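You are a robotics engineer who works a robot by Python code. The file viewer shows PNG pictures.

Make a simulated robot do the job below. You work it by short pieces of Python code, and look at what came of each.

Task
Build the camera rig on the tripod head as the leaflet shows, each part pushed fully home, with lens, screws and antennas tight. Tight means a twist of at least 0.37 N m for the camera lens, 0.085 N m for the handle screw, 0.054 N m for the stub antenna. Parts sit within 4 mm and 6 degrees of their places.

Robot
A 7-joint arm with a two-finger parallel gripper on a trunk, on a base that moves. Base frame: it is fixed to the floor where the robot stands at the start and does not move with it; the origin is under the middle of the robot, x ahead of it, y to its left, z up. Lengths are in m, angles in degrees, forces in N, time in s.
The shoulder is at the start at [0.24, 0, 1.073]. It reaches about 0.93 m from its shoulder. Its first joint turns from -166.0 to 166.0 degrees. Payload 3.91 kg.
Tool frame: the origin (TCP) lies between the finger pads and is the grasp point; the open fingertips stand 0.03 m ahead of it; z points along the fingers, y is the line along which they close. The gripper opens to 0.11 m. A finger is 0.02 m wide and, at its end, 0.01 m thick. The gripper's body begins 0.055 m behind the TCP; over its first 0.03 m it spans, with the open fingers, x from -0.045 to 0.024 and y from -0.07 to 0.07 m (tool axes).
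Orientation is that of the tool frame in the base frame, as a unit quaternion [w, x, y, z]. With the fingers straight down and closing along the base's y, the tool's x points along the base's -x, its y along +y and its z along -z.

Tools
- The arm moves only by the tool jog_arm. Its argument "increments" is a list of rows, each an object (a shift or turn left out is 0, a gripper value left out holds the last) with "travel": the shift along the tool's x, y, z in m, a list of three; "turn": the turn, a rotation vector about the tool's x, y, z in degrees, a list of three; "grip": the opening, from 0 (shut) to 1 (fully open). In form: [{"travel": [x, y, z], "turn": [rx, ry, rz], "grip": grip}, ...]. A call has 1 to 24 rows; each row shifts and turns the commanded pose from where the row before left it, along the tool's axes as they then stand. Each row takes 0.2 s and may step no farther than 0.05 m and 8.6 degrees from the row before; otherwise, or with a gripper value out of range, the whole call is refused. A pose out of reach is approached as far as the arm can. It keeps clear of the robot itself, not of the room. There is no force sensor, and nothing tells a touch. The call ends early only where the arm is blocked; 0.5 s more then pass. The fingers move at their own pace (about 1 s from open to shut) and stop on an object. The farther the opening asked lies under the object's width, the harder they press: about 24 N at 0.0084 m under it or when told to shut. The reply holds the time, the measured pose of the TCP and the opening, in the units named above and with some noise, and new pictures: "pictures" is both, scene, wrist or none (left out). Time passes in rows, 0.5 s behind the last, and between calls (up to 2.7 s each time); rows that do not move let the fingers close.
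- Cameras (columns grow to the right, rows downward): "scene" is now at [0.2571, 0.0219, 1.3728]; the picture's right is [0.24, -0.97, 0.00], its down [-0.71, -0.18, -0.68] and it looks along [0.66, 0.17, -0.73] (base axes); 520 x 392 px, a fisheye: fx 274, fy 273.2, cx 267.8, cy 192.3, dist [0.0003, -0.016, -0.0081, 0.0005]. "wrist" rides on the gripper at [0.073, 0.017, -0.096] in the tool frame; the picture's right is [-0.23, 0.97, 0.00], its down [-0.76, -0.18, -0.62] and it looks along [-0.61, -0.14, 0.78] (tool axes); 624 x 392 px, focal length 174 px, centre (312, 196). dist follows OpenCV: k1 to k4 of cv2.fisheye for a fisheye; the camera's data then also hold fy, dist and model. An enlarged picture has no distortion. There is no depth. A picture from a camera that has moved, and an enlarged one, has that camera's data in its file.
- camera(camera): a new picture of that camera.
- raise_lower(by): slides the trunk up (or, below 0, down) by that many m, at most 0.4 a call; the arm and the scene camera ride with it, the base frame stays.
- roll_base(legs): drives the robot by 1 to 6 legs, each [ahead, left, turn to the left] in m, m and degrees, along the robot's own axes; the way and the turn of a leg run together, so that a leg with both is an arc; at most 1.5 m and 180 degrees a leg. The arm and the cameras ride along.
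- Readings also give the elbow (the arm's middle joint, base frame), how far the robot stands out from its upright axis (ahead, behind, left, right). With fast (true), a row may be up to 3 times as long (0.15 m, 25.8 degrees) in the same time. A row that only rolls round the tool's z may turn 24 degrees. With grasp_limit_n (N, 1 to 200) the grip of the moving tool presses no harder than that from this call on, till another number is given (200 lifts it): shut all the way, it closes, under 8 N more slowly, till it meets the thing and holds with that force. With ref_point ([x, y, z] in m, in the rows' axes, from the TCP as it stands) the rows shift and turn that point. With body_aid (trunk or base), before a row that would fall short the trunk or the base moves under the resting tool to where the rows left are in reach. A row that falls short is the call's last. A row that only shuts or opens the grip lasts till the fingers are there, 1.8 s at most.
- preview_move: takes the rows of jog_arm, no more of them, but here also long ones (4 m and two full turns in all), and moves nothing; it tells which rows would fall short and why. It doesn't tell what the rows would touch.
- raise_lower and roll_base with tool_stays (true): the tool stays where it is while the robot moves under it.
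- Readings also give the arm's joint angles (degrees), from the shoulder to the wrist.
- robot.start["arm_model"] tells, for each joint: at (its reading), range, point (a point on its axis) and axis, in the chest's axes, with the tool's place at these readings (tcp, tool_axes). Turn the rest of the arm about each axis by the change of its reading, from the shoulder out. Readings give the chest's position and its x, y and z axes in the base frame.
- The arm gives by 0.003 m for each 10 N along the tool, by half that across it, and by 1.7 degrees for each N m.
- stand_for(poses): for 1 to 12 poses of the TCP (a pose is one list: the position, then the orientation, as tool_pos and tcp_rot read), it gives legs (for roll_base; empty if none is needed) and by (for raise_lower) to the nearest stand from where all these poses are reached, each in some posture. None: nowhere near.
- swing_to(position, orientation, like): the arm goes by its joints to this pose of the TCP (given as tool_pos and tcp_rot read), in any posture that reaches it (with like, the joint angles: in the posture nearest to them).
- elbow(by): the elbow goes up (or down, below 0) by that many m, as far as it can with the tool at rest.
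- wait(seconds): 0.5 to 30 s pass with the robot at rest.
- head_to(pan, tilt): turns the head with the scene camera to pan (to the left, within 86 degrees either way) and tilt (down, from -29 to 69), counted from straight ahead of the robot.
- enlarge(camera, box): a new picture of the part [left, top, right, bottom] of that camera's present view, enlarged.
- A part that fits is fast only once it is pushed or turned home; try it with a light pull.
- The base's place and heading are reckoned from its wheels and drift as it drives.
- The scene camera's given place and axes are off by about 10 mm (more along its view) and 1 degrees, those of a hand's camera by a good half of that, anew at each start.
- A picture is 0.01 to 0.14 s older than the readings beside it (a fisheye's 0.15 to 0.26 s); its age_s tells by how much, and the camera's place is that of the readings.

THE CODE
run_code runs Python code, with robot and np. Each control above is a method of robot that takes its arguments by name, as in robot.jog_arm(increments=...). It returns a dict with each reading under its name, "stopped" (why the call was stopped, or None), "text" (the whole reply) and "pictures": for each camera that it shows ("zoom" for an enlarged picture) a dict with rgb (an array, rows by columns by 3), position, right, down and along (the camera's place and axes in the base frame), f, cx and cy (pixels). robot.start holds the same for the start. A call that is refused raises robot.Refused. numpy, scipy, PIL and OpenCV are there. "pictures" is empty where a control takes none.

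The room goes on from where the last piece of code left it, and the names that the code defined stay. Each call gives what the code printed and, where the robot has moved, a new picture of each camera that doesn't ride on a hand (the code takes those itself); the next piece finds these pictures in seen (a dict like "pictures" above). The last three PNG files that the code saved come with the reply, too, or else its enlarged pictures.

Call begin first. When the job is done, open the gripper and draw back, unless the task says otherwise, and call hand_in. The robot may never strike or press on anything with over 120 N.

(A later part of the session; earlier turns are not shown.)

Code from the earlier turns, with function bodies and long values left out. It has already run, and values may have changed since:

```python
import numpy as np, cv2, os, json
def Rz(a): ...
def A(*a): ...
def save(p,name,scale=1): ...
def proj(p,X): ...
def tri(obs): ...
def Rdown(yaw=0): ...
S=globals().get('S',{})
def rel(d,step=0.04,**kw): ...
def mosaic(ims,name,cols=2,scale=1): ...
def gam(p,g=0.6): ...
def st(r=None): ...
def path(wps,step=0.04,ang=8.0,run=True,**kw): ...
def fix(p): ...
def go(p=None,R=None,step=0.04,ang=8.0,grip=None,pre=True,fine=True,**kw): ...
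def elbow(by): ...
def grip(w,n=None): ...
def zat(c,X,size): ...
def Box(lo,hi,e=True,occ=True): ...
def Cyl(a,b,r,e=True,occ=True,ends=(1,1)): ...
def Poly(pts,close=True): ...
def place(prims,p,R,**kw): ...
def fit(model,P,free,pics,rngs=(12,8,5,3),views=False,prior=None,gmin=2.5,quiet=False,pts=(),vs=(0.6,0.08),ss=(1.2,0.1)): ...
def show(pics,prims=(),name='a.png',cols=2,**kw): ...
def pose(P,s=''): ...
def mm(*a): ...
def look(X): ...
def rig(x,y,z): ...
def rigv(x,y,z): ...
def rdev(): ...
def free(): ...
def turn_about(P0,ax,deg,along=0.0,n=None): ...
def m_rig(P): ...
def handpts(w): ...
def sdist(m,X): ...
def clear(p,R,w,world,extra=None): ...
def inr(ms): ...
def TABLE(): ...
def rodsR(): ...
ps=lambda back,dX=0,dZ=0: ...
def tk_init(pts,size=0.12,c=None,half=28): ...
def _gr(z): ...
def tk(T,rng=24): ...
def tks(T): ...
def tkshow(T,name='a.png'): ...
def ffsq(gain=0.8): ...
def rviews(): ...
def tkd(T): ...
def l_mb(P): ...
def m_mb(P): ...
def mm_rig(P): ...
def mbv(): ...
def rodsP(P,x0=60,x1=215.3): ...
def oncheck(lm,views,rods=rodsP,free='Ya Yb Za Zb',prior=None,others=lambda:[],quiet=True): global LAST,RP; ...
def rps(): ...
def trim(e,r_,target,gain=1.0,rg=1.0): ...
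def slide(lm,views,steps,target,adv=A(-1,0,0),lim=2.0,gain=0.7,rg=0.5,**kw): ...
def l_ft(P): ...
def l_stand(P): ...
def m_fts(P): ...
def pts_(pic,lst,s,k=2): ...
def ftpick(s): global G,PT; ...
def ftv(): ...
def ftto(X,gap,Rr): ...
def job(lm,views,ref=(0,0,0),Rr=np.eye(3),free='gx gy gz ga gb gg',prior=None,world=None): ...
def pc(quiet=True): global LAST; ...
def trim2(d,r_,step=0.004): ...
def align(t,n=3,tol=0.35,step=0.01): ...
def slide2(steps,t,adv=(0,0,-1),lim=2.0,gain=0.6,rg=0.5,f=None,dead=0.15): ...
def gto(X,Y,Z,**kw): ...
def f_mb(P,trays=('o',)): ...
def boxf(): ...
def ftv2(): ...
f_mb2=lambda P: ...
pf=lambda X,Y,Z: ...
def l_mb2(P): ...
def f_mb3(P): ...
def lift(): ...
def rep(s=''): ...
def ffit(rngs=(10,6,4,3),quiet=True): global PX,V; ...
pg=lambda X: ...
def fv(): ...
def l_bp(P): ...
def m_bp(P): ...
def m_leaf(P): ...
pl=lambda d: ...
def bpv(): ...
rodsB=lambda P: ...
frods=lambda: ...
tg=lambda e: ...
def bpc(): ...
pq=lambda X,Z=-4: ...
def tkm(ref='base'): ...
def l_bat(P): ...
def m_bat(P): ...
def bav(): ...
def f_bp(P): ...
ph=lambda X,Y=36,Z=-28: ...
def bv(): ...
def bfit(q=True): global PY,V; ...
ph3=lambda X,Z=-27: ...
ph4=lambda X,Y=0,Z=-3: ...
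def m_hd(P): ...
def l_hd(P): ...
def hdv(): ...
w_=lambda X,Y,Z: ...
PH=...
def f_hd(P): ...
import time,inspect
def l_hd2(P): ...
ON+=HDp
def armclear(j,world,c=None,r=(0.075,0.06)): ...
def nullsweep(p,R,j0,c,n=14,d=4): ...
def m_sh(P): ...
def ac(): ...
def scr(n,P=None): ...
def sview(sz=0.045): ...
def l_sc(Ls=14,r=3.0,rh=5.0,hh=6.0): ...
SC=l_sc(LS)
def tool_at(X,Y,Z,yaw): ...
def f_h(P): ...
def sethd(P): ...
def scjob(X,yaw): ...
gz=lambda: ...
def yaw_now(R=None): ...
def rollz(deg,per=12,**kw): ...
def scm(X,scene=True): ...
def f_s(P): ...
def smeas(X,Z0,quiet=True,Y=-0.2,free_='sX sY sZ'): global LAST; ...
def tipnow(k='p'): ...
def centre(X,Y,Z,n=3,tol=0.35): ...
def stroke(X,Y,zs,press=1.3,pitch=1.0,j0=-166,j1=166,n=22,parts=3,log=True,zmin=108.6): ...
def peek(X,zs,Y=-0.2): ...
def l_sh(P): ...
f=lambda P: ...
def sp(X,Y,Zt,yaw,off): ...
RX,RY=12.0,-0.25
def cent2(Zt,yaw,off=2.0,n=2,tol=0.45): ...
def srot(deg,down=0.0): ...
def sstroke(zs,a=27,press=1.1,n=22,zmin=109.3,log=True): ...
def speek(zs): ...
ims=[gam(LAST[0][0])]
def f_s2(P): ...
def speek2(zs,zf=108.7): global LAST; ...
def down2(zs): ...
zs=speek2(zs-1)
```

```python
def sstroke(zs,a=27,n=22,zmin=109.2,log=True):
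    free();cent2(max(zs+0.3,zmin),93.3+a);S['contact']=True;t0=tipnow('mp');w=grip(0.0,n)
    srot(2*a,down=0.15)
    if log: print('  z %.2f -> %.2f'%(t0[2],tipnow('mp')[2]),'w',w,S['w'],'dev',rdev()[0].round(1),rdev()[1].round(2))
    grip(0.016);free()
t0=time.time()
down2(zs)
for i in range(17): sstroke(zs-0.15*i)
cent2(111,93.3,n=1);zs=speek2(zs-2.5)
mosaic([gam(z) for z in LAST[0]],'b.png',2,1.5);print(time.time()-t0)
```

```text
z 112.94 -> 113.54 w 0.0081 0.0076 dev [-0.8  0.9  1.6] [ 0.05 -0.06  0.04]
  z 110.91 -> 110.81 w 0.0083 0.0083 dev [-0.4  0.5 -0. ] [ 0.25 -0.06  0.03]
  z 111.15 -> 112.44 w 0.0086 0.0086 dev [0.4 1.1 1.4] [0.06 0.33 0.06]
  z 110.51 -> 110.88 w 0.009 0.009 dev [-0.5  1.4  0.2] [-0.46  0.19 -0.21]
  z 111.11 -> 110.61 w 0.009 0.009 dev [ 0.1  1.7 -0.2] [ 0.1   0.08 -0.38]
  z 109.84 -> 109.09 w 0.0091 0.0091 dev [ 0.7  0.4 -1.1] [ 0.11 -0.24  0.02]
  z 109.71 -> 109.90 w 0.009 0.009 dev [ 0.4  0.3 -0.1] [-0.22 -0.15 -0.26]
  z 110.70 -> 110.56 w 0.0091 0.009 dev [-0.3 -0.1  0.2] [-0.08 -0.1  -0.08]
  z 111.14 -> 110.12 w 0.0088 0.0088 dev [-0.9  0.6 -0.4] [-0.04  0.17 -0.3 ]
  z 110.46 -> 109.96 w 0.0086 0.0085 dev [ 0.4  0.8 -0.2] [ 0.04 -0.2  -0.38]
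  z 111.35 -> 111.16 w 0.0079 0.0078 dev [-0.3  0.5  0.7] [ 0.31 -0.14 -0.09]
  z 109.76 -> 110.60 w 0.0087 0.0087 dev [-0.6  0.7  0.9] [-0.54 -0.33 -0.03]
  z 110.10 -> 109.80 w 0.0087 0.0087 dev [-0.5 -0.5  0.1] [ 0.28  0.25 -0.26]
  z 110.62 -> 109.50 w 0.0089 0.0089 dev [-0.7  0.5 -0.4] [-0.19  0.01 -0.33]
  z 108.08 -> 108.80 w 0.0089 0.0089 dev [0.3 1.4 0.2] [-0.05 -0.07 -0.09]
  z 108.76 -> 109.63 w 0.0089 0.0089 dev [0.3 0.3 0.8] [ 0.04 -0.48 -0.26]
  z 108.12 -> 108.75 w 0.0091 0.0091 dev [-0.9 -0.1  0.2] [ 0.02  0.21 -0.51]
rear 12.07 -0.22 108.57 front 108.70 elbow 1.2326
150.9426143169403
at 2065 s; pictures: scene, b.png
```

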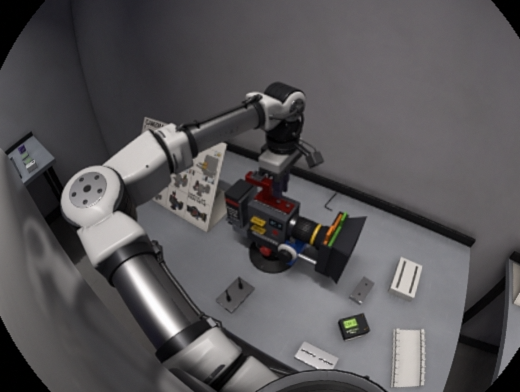

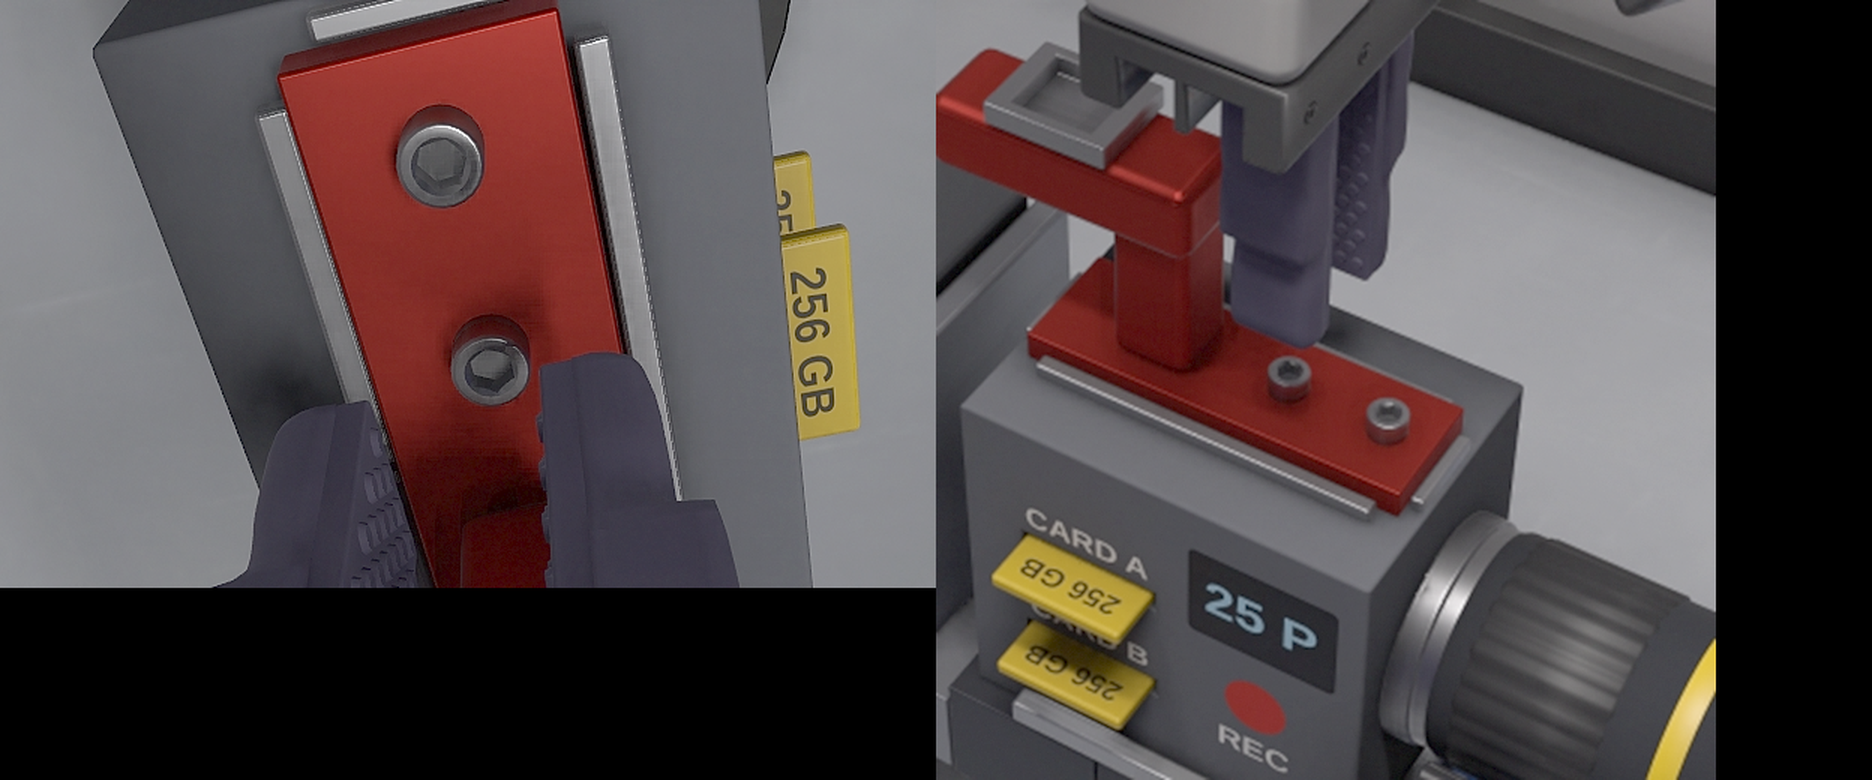

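```python
from scipy.ndimage import map_coordinates,gaussian_filter
def rect(z,c,half=7.0,n=200):
    """picture z laid onto the level plane through c, rig axes: +X right, +Y up"""
    g=np.linspace(-half,half,n)/1000;hR=pose(PH)[1]
    Xw=c+g[None,:,None]*hR[:,0]-g[:,None,None]*hR[:,1];uv=proj(z,Xw.reshape(-1,3)).reshape(n,n,2)-0.5
    return np.stack([map_coordinates(np.asarray(z['rgb'])[...,k].astype(float),[uv[...,1],uv[...,0]],order=3,mode='nearest') for k in range(3)],-1).clip(0,255)
def hexang(X,Y,Zt):
    c=rig(X,Y,Zt);z=zat('wrist',c,0.03);z['tool']=(S['mp'].copy(),S['mR'].copy());fix(z)
    im=rect(z,c);g=gaussian_filter((im.mean(2)/255)**0.5,1.2);gy,gx=np.gradient(g);px=14/199
    best=None;t=np.linspace(-1,1,9)*1.15/px
    for dx in np.arange(-24,25,2):
        for dy in np.arange(-24,25,2):
            a=np.radians(np.arange(0,60,3))[:,None]+np.radians(60)*np.arange(6)[None];nx,ny=np.cos(a),-np.sin(a)
            u=99.5+dx+nx[...,None]*2.56/px-ny[...,None]*t;v=99.5+dy+ny[...,None]*2.56/px+nx[...,None]*t
            d=map_coordinates(gx,[v,u],order=1)*nx[...,None]+map_coordinates(gy,[v,u],order=1)*ny[...,None]
            sc=np.sqrt(np.abs(d.mean(2))).mean(1);k=sc.argmax()
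            if best is None or sc[k]>best[0]: best=(sc[k],k*3,dx,dy)
    out=np.ascontiguousarray(((im/255)**0.5*255).astype(np.uint8));a=np.radians(best[1]+30+60*np.arange(6))
    for b in a: cv2.circle(out,(int(99.5+best[2]+2.95/px*np.cos(b)),int(99.5+best[3]-2.95/px*np.sin(b))),2,(0,255,0),-1)
    cv2.putText(out,str(best[1]),(4,18),0,0.6,(255,255,0),2)
    return best[1],out
down2(108.6);ims=[]
cent2(109.2,93.3-20);a0,im=hexang(RX,RY,114.5);ims.append(im);print(a0)
for i in range(9):
    sstroke(108.5,a=20,n=24,zmin=109.0);a1,im=hexang(RX,RY,114.3);ims.append(im);print('hex',a1,'turned',(a0-a1+10)%60-10);
    if (a0-a1+10)%60-10<20: break
    a0=a1
mosaic(ims,'a.png',5,1.5)
```

```text
6
  z 109.21 -> 109.47 w 0.0091 0.0086 dev [ 0.5 -0.5  0.5] [-0.17 -0.01 -0.15]
hex 33 turned 33
  z 108.10 -> 108.36 w 0.0086 0.0088 dev [-0.2 -0.7 -0.1] [ 0.1   0.17 -0.02]
hex 21 turned 12
at 2080 s; pictures: scene, a.png
```

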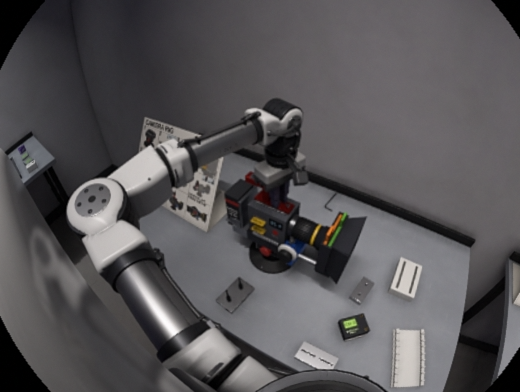

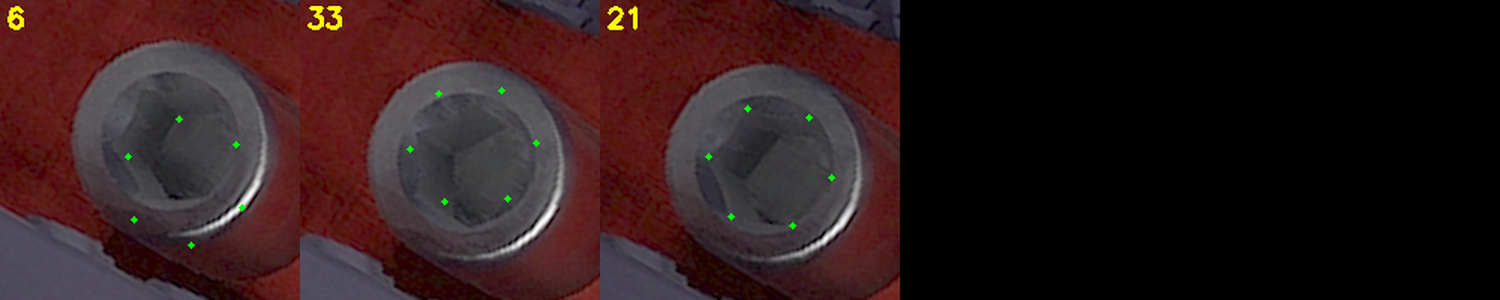

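```python
def hexpic(X,Y,Zt,lab=''):
    c=rig(X,Y,Zt);z=zat('wrist',c,0.03);z['tool']=(S['mp'].copy(),S['mR'].copy());fix(z)
    im=rect(z,c,7.5,300);m=im.mean(2)[90:210,90:210];lo,hi=np.percentile(m,1)*0.8,np.percentile(m,97)*1.2
    out=np.ascontiguousarray((((im-lo)/(hi-lo)).clip(0,1)**0.7*255).astype(np.uint8));cv2.putText(out,str(lab),(4,22),0,0.7,(255,255,0),2);return out
ims=[hexpic(RX,RY,114.3,0)]
for i in range(8):
    sstroke(108.3,a=20,n=24,zmin=109.0);ims.append(hexpic(RX,RY,114.0,i+1))
mosaic(ims,'a.png',5,1.2)
```

```text
z 108.64 -> 108.52 w 0.009 0.0085 dev [ 0.3  0.1 -0.2] [0.22 0.46 0.07]
  z 108.25 -> 109.37 w 0.0089 0.0083 dev [-0.3 -0.1  0.9] [ 0.34 -0.14 -0.05]
  z 108.79 -> 109.79 w 0.0091 0.0085 dev [ 0.  -0.3  1. ] [-0.01  0.06  0.01]
  z 108.68 -> 108.68 w 0.0087 0.0084 dev [-0.3  0.4 -0. ] [-0.1   0.13 -0.07]
  z 108.25 -> 108.64 w 0.009 0.0081 dev [-0.   0.4  0.1] [-0.01 -0.12 -0.08]
  z 109.32 -> 109.71 w 0.0089 0.0081 dev [-1.5 -0.1  0.6] [0.09 0.22 0.12]
  z 109.18 -> 107.91 w 0.0088 0.0082 dev [ 1.7  0.1 -1. ] [ 0.7   0.13 -0.15]
  z 108.74 -> 109.08 w 0.0089 0.0081 dev [-0.6  0.1  0.3] [ 0.23  0.19 -0.13]
at 2130 s; pictures: scene, a.png
```

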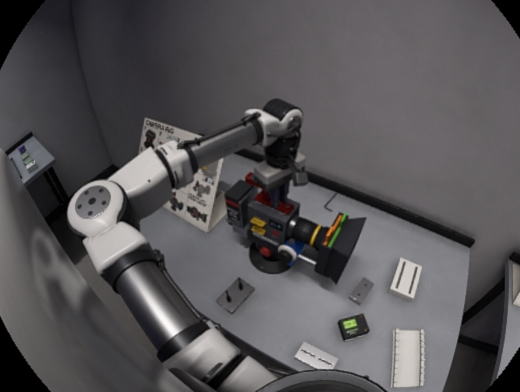

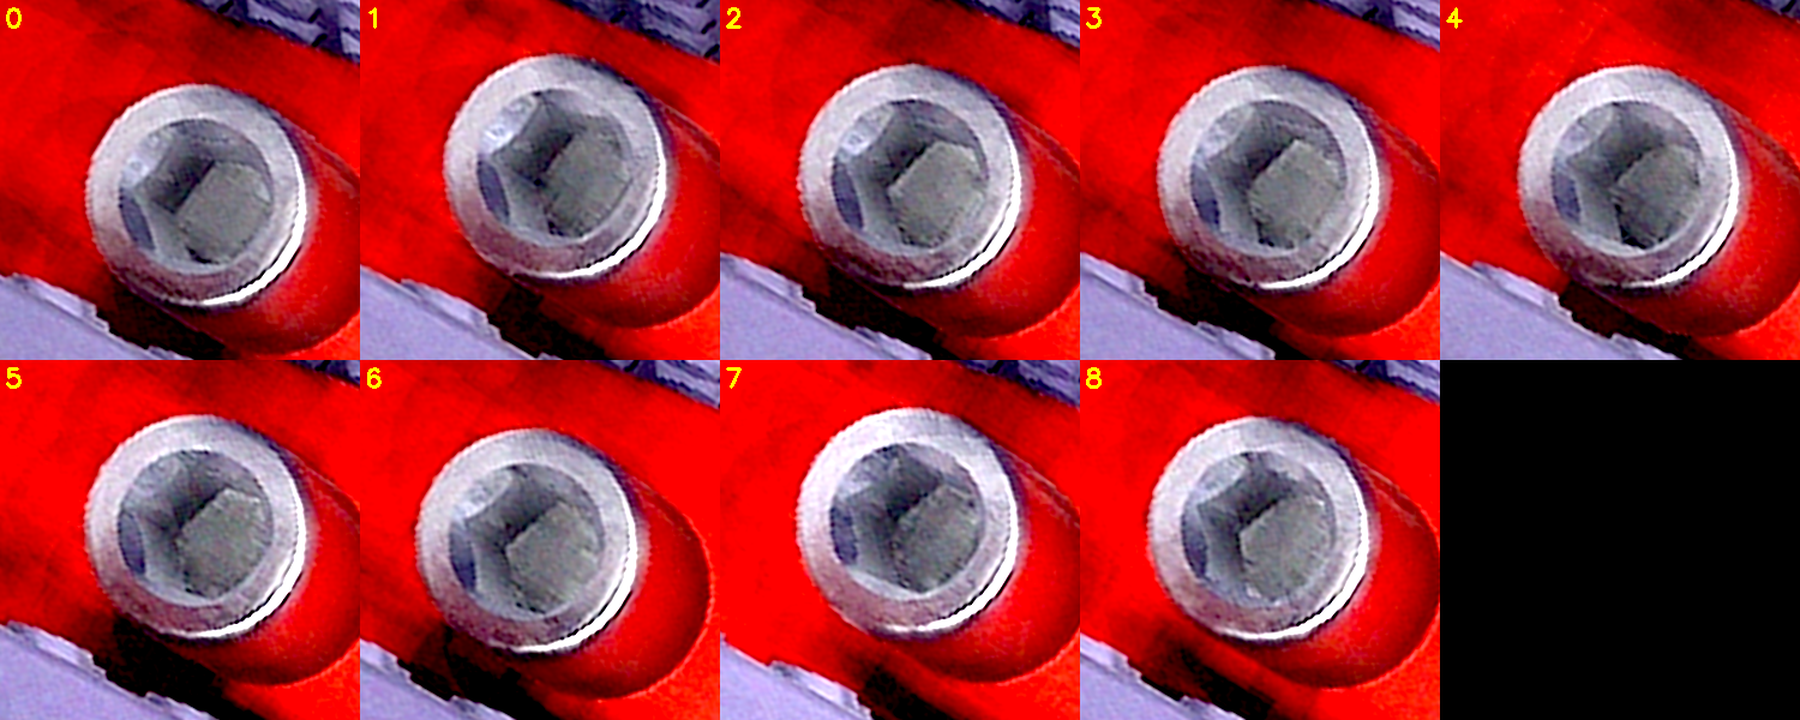

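```python
zs=speek2(108.4)
RX,RY=38.0,-0.2
go(*sp(RX,RY,125,93.3,2),pre=False,fine=False,step=0.01);down2(108.7)
cent2(109.2,93.3-20);ims=[hexpic(RX,RY,114.5,0)]
for i in range(7):
    sstroke(108.3,a=20,n=24,zmin=109.0);ims.append(hexpic(RX,RY,114.3,i+1))
mosaic(ims,'a.png',4,1.2)
```

```text
rear 12.05 -0.19 108.44 front 108.66 elbow 1.2251
  z 109.55 -> 109.85 w 0.0087 0.0087 dev [0.2 0.  0.8] [-0.06 -0.15 -0.01]
  z 108.79 -> 109.12 w 0.0089 0.0089 dev [ 0.4 -0.1  0.4] [-0.08  0.4  -0.26]
  z 109.10 -> 108.30 w 0.0083 0.0082 dev [ 0.4  0.1 -0.6] [ 0.17  0.45 -0.49]
  z 108.80 -> 108.13 w 0.009 0.009 dev [-0.5  0.7 -0.6] [ 0.04 -0.37  0.03]
  z 109.26 -> 109.53 w 0.0087 0.0084 dev [-0.1  0.8  0.5] [ 0.02 -0.15 -0.01]
  z 109.14 -> 108.42 w 0.009 0.0083 dev [-0.7  0.6 -0.5] [-0.07  0.02 -0.04]
  z 108.74 -> 108.30 w 0.009 0.0086 dev [-2.3  0.5 -0.4] [ 0.12 -0.12  0.18]
at 2177 s; pictures: scene, a.png
```

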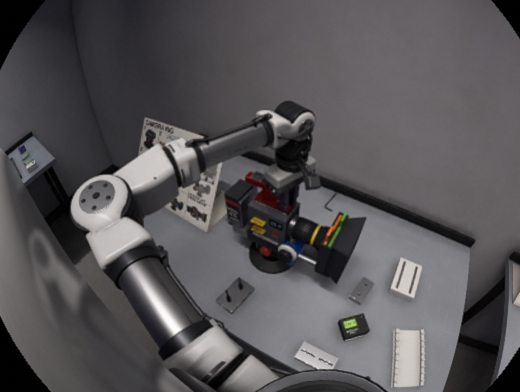

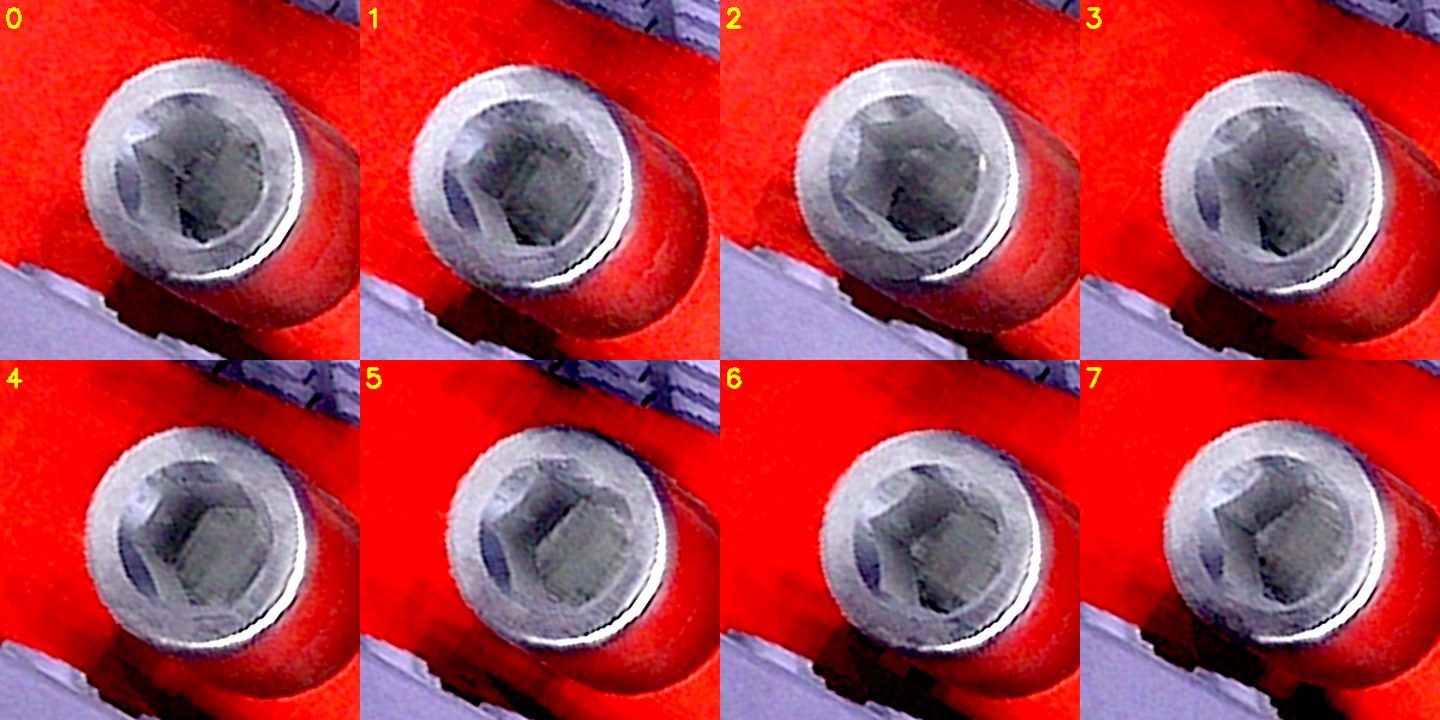

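```python
free();cent2(111.0,93.3,off=0.5,n=3);S['contact']=True;print(grip(0.0,24),tipnow('mp'),tipnow())
z0=tipnow('mp')[2];tot=0
for k in range(10):
    rel(rigv(0,0,-1.0),step=0.002);tot+=1;t=tipnow('mp');print('cmd %.1f'%tot,'moved %.2f'%(z0-t[2]),'dev',rdev()[0].round(2),S['w'])
    if t[2]<108.9: break
rel(rigv(0,0,rdev()[0][2]),step=0.004);print(tipnow('mp'),rdev()[0]);grip(0.016);free()
```

```text
0.0089 [ 38.22   0.01 110.86] [ 38.51  -0.39 111.19]
cmd 1.0 moved 0.00 dev [-0.41  0.26  0.67] 0.0089
cmd 2.0 moved 0.08 dev [-0.08  0.77  1.59] 0.0089
cmd 3.0 moved 0.12 dev [-0.08  0.83  2.54] 0.0089
cmd 4.0 moved 0.12 dev [-0.08  0.84  3.54] 0.0089
cmd 5.0 moved -0.56 dev [-0.13  0.58  5.23] 0.0089
cmd 6.0 moved -0.54 dev [-0.12  0.61  6.21] 0.0089
cmd 7.0 moved -0.55 dev [-0.37  0.8   7.22] 0.0089
cmd 8.0 moved -0.25 dev [-0.4   0.82  7.91] 0.009
cmd 9.0 moved -0.21 dev [-0.36  0.76  8.88] 0.009
cmd 10.0 moved 0.35 dev [ 0.04 -0.32  9.32] 0.009
[ 38.25   0.13 110.48] [-0.3812  0.4116 -0.0313]
at 2190 s; pictures: scene
```

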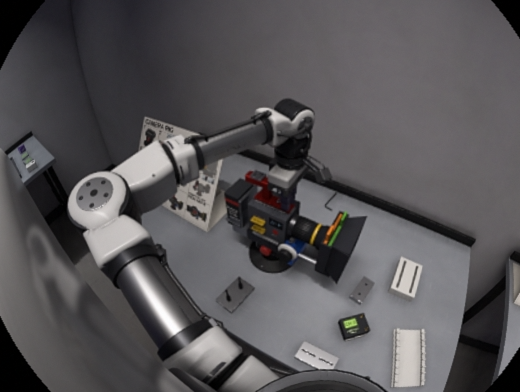

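```python
go(*sp(38,-0.2,125,93.3,2),pre=False,fine=False,step=0.01)
RX,RY=12.0,-0.25
zs=speek2(108.4,108.2);Zh=LAST[0]
down2(108.4);cent2(109.2,93.3-20);ims=[hexpic(RX,RY,114.2,0)]
for i in range(3):
    sstroke(108.3,a=20,n=24,zmin=109.0);ims.append(hexpic(RX,RY,114.2,i+1))
mosaic(ims,'a.png',4,1.2)
zs=speek2(108.4,108.2)
z=zat('scene',rig(25,0,112),0.02);save(gam(z),'b.png',2)
```

```text
rear 12.04 -0.20 108.42 front 108.24 elbow 1.2318
  z 109.16 -> 109.81 w 0.009 0.0085 dev [-0.5 -0.   0.9] [-0.09 -0.01 -0.03]
  z 108.29 -> 108.99 w 0.0088 0.0085 dev [ 1.2 -0.1  0.5] [ 0.01 -0.1  -0.09]
  z 110.31 -> 111.27 w 0.0086 0.0082 dev [-0.4  0.   1.8] [-0.26 -0.2   0.05]
rear 12.07 -0.23 108.39 front 108.29 elbow 1.2231
at 2214 s; pictures: scene, a.png, b.png
```

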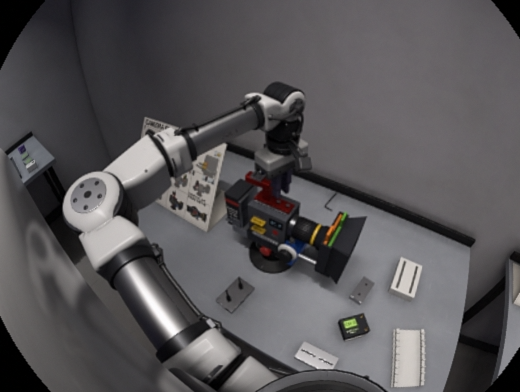

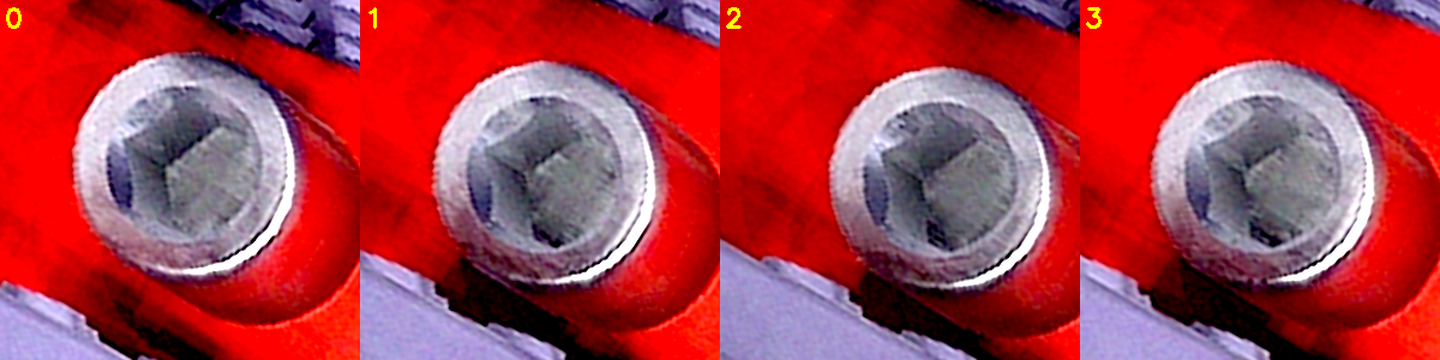

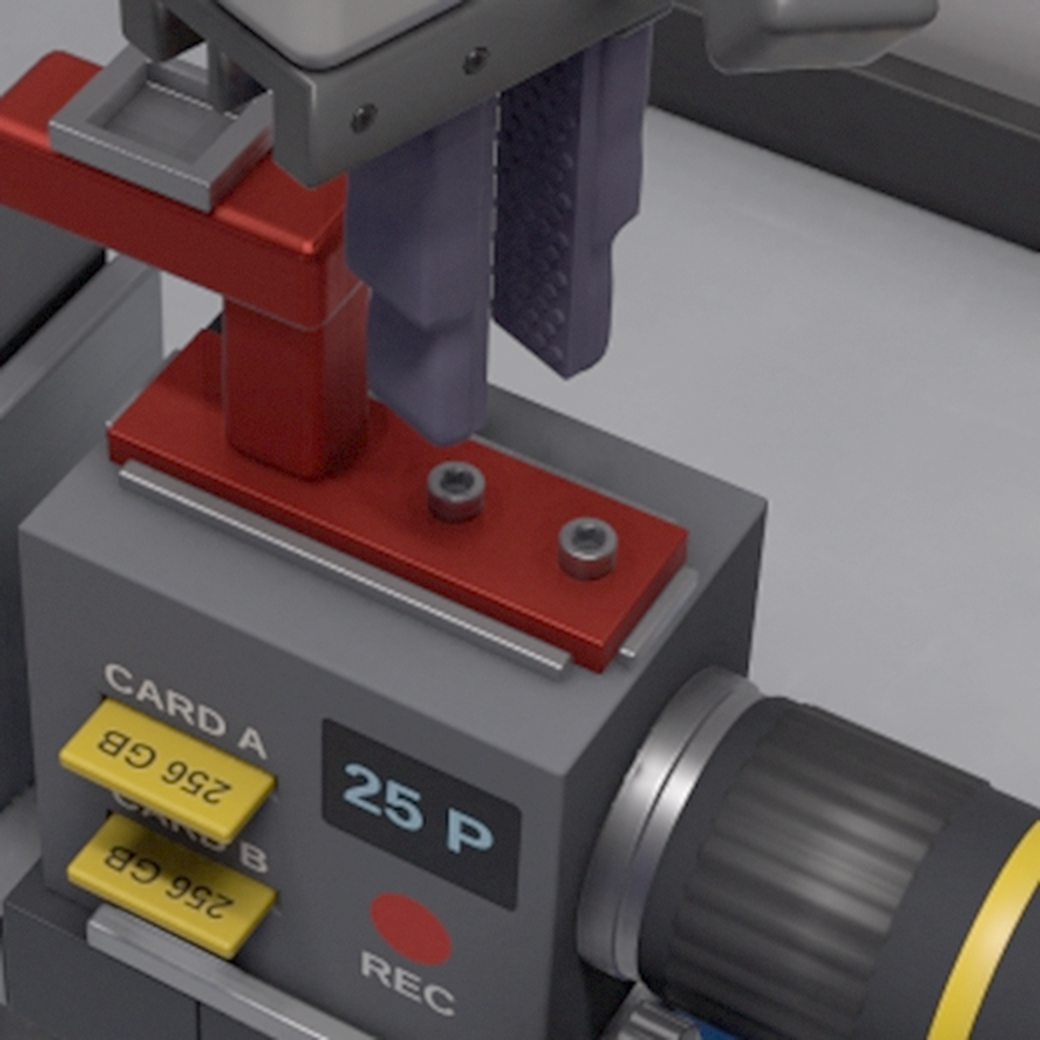

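```python
RX,RY=38.0,-0.2
go(*sp(RX,RY,125,93.3,2),pre=False,fine=False,step=0.01);down2(108.7)
cent2(109.2,93.3-20);ims=[hexpic(RX,RY,114.3,0)]
for i in range(3):
    sstroke(108.3,a=20,n=24,zmin=109.0);ims.append(hexpic(RX,RY,114.3,i+1))
mosaic(ims,'a.png',4,1.2)
ON+= [Cyl(mm(X,-0.2,108.3),mm(X,-0.2,114.3),0.005) for X in(12,38)];W=dict(rig=m_rig(PH))
free();rel(A(0,0,0.11),step=0.02);st()
go(rig(-20,-20,245),Rdown(3));st()
look(rig(-40,0,170))
Zsh=[zat('wrist',rig(-44.5,0,171),0.07),zat('scene',rig(-44.5,0,171),0.06)]
mosaic([gam(z) for z in Zsh],'b.png',2,1.5)
```

```text
z 109.35 -> 108.93 w 0.009 0.0083 dev [-1.5  1.  -0.1] [ 0.37 -0.17 -0.15]
  z 107.69 -> 108.66 w 0.0091 0.0083 dev [ 1.  -0.2  0.4] [-0.06  0.13 -0.19]
  z 109.48 -> 111.04 w 0.0083 0.0088 dev [0.4 0.2 2. ] [ 0.19 -0.26 -0.36]
t 2237.8 p [0.8168 0.2881 1.1176] z [ 0.006 -0.004 -1.   ] y [-0.957  0.292 -0.007] w 0.0159 j [ -85  107   78   99 -109  -98  -90] elb [0.47 0.36 1.26] 
t 2240.9 p [0.7951 0.3488 1.1137] z [-0.001  0.    -1.   ] y [-0.054  0.999  0.   ] w 0.0159 j [ -89  104   77   95 -105 -102  -12] elb [0.45 0.36 1.24]
at 2242 s; pictures: scene, a.png, b.png
```

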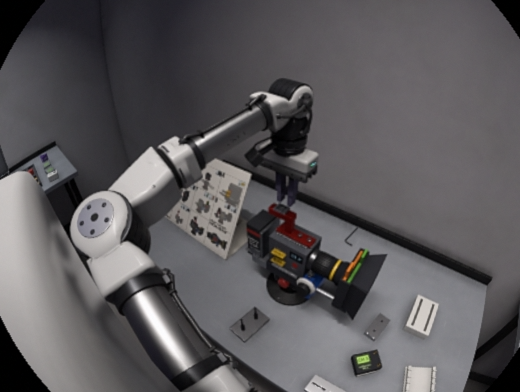

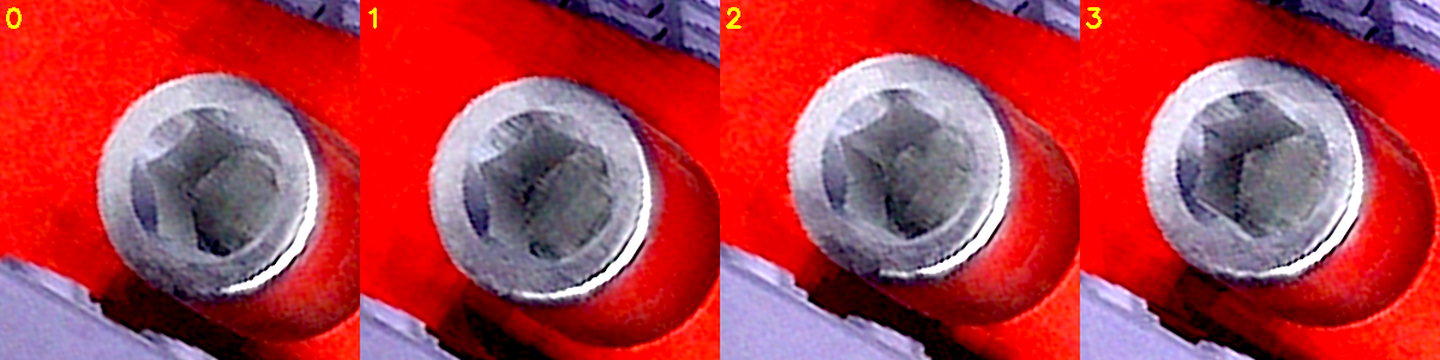

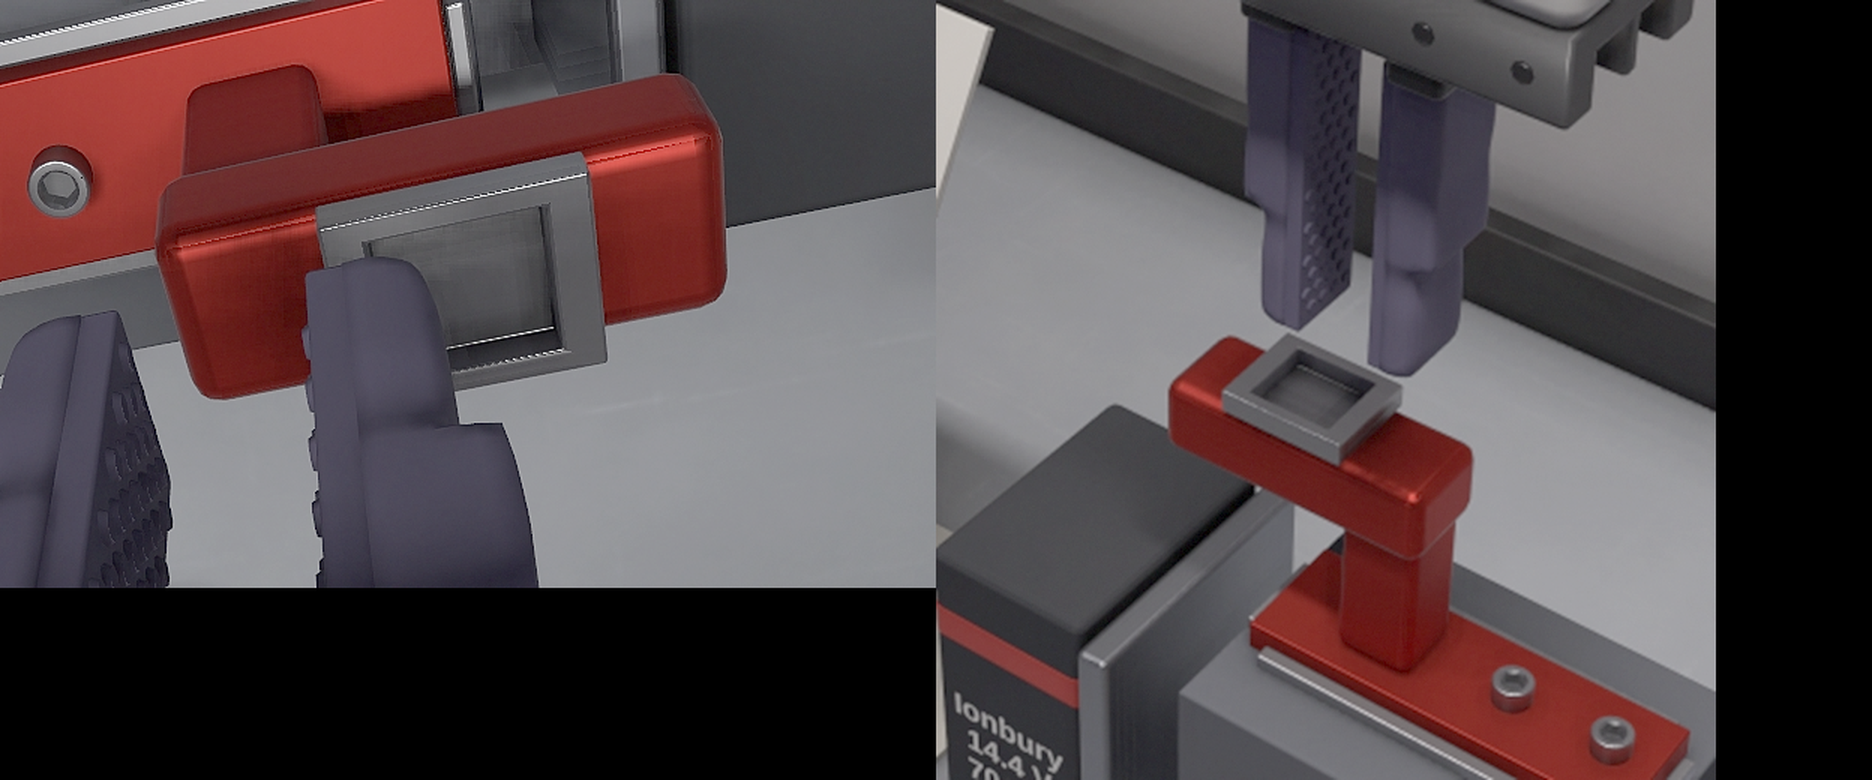

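```python
go(*sp(38,-0.2,200,93.3,2));go(*sp(RX,RY,125,93.3,2),pre=False,fine=False,step=0.02);down2(108.7)
cent2(109.2,93.3-20);ims=[hexpic(RX,RY,114.3,0)]
for n in(16,16,24):
    sstroke(108.3,a=20,n=n,zmin=109.0);ims.append(hexpic(RX,RY,114.3,n))
mosaic(ims,'a.png',4,1.2)
```

```text
z 109.23 -> 109.22 w 0.0087 0.0094 dev [0.2 0.6 0.3] [0.15 0.19 0.13]
  z 108.84 -> 109.32 w 0.0087 0.0089 dev [-0.4  0.4  0.6] [-0.12  0.01  0.18]
  z 109.26 -> 109.30 w 0.0081 0.0086 dev [-0.5  0.2  0.3] [ 0.1  -0.02 -0.26]
at 2268 s; pictures: scene, a.png
```

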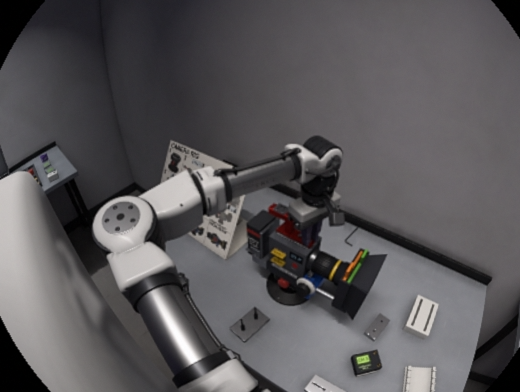

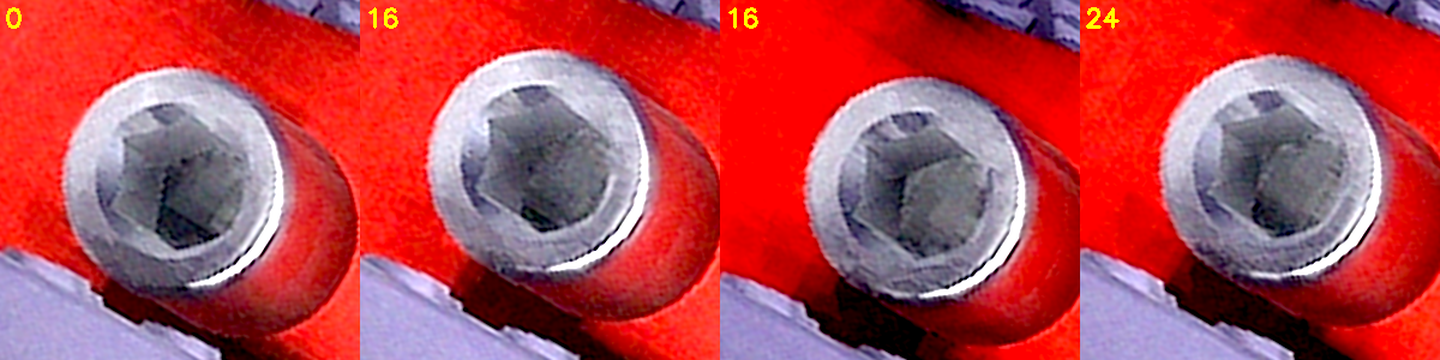

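```python
free();rel(A(0,0,0.11),step=0.02);grip(0.085,20)
path([(A(0.76,0.12,1.12),Rdown(40)),(A(0.73,0.0,1.08),Rdown(0))]);st();print(ac())
go(A(0.735,0.0,0.92));elbow(0.1);st();print(ac())
look(A(0.73,0.01,0.80))
c=A(0.73,0.01,0.78)
Zr=[zat('wrist',c,0.13),zat('scene',c,0.12)]
mosaic([gam(z) for z in Zr],'b.png',2,1.5)
```

```text
t 2273.9 p [0.7312 0.0013 1.0783] z [ 0.003  0.006 -1.   ] y [0.003 1.    0.006] w 0.085 j [ -66  105   71  133 -114  -93  -69] elb [0.57 0.32 1.25] 
{'upper': 237, 'fore': 240}
t 2277.4 p [ 0.7348 -0.0005  0.92  ] z [ 0.002  0.006 -1.   ] y [0.002 1.    0.006] w 0.085 j [-61 113 103 137 -96 -65 -72] elb [0.6  0.3  1.28] 
{'upper': 243, 'fore': 120}
at 2279 s; pictures: scene, b.png
```

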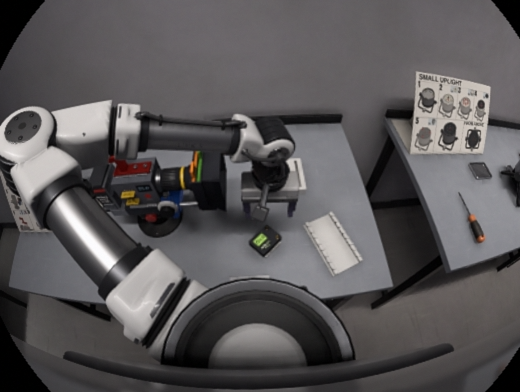

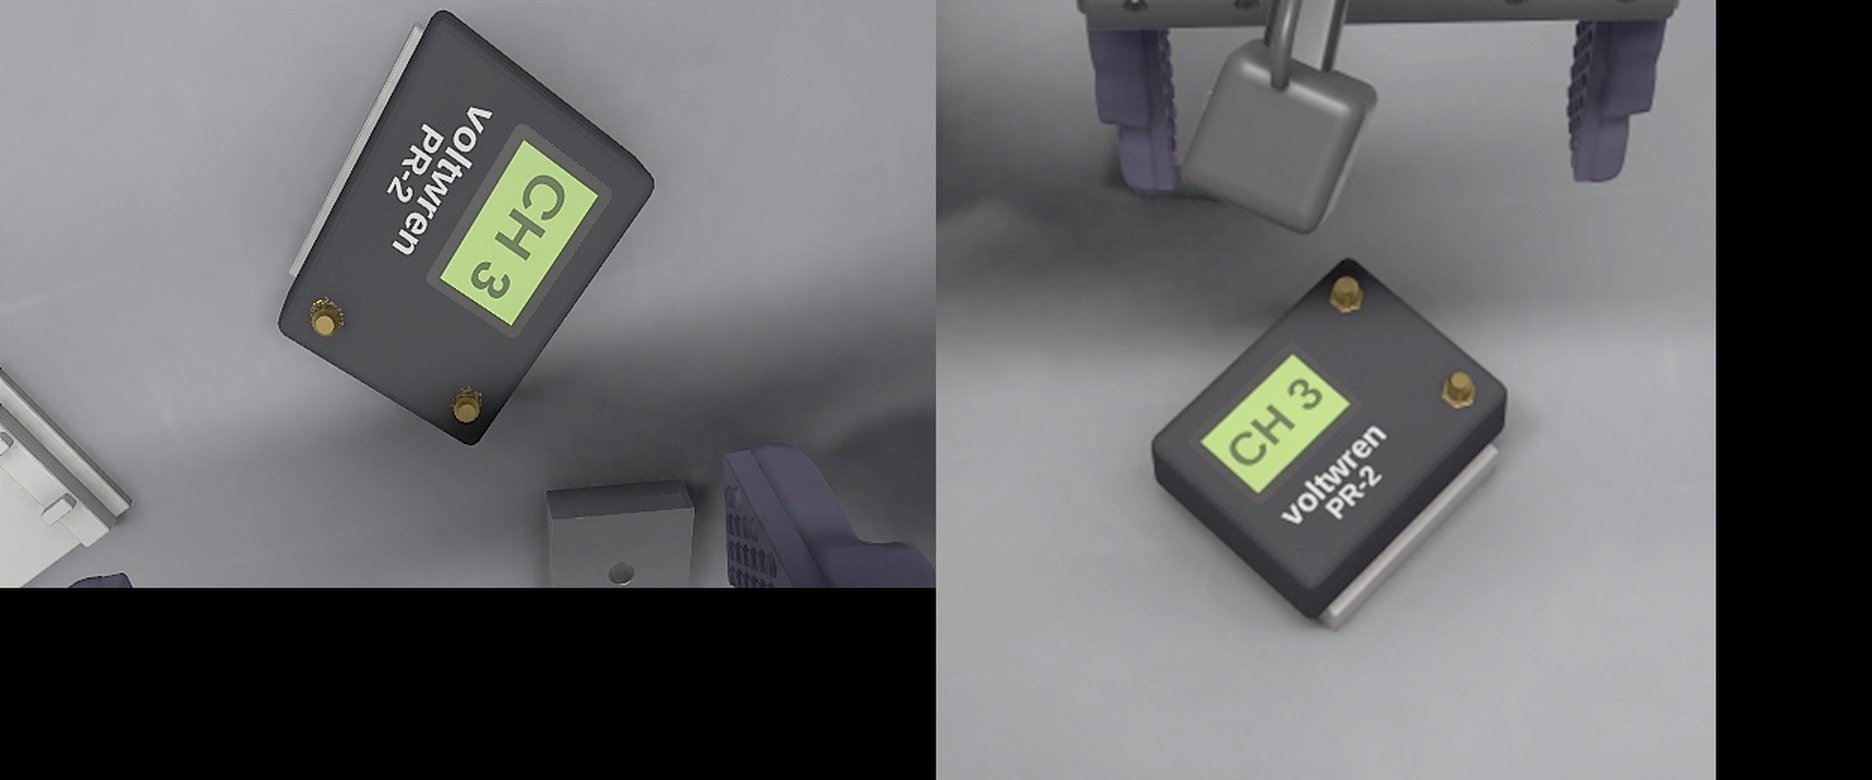

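```python
w,s=Zr
pp={'s1':((324/1.5,324/1.5),((1460-936)/1.5,381/1.5)),'s2':((467/1.5,411/1.5),((1346-936)/1.5,285/1.5)),'d1':((524/1.5,140/1.5),((1259-936)/1.5,493/1.5)),'d2':((598/1.5,196/1.5),((1200-936)/1.5,441/1.5)),'d3':((511/1.5,325/1.5),((1292-936)/1.5,354/1.5)),'d4':((441/1.5,278/1.5),((1350-936)/1.5,403/1.5))}
T_={k:tri([(w,*a),(s,*b)]) for k,(a,b) in pp.items()}
for k,v in T_.items(): print(k,v)
go(A(0.72,-0.02,0.90),Rdown(47));elbow(0.1);st();print(ac())
Zr2=[zat('wrist',c,0.13),zat('scene',c,0.12)]
mosaic([gam(z) for z in Zr2],'b.png',2,1.5)
```

```text
s1 (array([ 0.7266, -0.0227,  0.7882]), [0.1, 0.1])
s2 (array([0.7538, 0.0046, 0.7877]), [0.23, 0.23])
d1 (array([0.7009, 0.0271, 0.7833]), [0.49, 0.49])
d2 (array([0.7145, 0.0411, 0.7839]), [0.25, 0.25])
d3 (array([0.7376, 0.0184, 0.7829]), [0.2, 0.2])
d4 (array([0.7243, 0.0046, 0.7821]), [0.4, 0.4])
t 2283.3 p [ 0.7199 -0.0199  0.8997] z [ 0.    -0.001 -1.   ] y [-0.73   0.684 -0.001] w 0.085 j [ -52  123  114  139  -98  -50 -123] elb [0.62 0.24 1.33] 
{'upper': 283, 'fore': 119}
at 2283 s; pictures: scene, b.png
```

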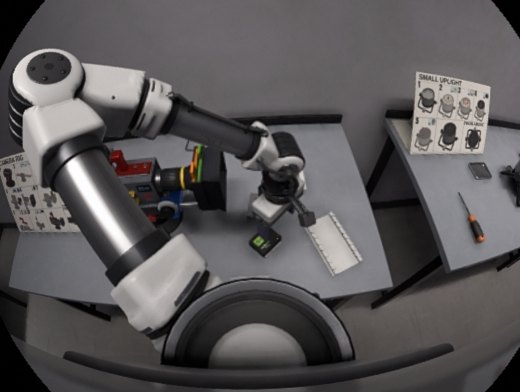

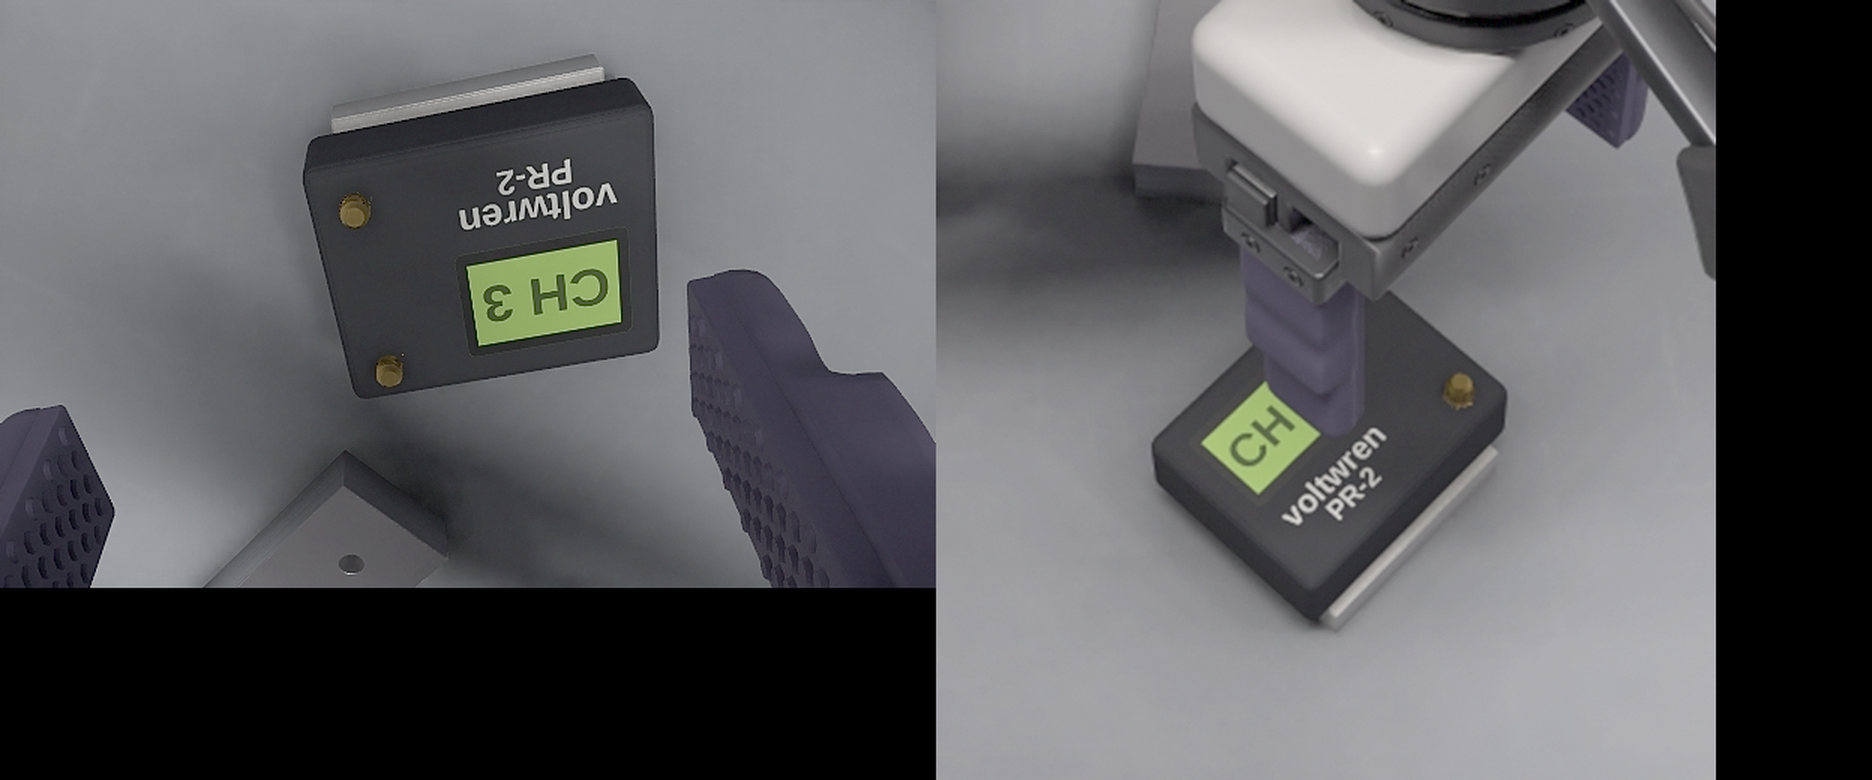

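```python
def l_rx(P,body=True):
    m=[Box(mm(-P['L']/2,-P['W']/2,-P['H']),mm(P['L']/2,P['W']/2,0),e=body)]
    m+=Poly([mm(P['d0'],P['e0'],.2),mm(P['d1'],P['e0'],.2),mm(P['d1'],P['e1'],.2),mm(P['d0'],P['e1'],.2)])
    m+=[Cyl(mm(P['sx'],s*P['sy'],1.5),mm(P['sx'],s*P['sy'],P['sh']),P['sr']/1000,ends=(0,1)) for s in(1,-1)]
    return m
def m_rx(P): return place(l_rx(P),*pose(P))
sm=(T_['s1'][0]+T_['s2'][0])/2;u=Rz(-44.7)[:,0]
c0=sm-u*0.027
PR=dict(x=c0[0]*1000,y=c0[1]*1000,z=782,yaw=-44.7,L=70,W=55,H=22,sx=27,sy=19.3,sh=6,sr=2.6)
for k in('d1','d2','d3','d4'): print(k,(Rz(-44.7).T@(T_[k][0]-c0)*1000).round(1))
PR.update(d0=-26.5,d1=6,e0=-2,e1=17.5)
q=[(Rz(-44.7).T@(T_[k][0]-c0)*1000) for k in('d1','d2','d3','d4')];PR.update(d0=(q[0][0]+q[1][0])/2,d1=(q[2][0]+q[3][0])/2,e0=(q[0][1]+q[3][1])/2,e1=(q[1][1]+q[2][1])/2)
ZZ=Zr+Zr2[:1]
PR=fit(m_rx,PR,'x y z yaw L W H sx sy sh d0 d1 e0 e1',ZZ,rngs=(14,10,6,4,3),views=True,gmin=2)
PR=fit(m_rx,PR,'x y z yaw L W H sx sy sh sr d0 d1 e0 e1',ZZ,rngs=(4,3,2),views=True,gmin=2)
show(ZZ,m_rx(PR),cols=3)
```

```text
d1 [-26.3  -1.9  -4.7]
d2 [-26.5  17.6  -4.1]
d3 [ 5.9 17.7 -5. ]
d4 [ 6.2 -1.5 -5.9]
fit n 789 med 0.46 inl 0.78 | x=720.46(0.56) y=9.30(0.47) z=785.13(1.24) yaw=-44.49(0.17) L=70.33(0.38) W=54.57(0.35) H=22.31(0.84) sx=26.43(0.20) sy=19.20(0.11) sh=5.15(0.47) d0=-26.74(0.22) d1=5.35(0.20) e0=-1.31(0.21) e1=18.10(0.23)
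   ('s', 66, 1533) [ 0.2   0.18  0.22  0.01 -0.02  0.01]
   ('v', 1533) [ 0.01 -0.25 -0.05 -0.01 -0.01 -0.  ]
   ('v', 1536) [-0.06  0.21 -0.01  0.01  0.    0.  ]
fit n 779 med 0.29 inl 0.9 | x=720.25(0.56) y=9.22(0.47) z=786.02(1.25) yaw=-44.69(0.16) L=70.11(0.37) W=54.23(0.35) H=22.72(0.79) sx=25.99(0.19) sy=19.08(0.12) sh=4.81(0.46) sr=2.92(0.05) d0=-26.67(0.23) d1=5.31(0.20) e0=-1.42(0.22) e1=17.91(0.23)
   ('s', 66, 1533) [ 0.18  0.04  0.4   0.   -0.02  0.  ]
   ('v', 1533) [ 0.06 -0.4  -0.15 -0.02 -0.01  0.  ]
   ('v', 1536) [-0.1   0.39  0.05  0.02  0.    0.  ]
at 2283 s; pictures: a.png
```

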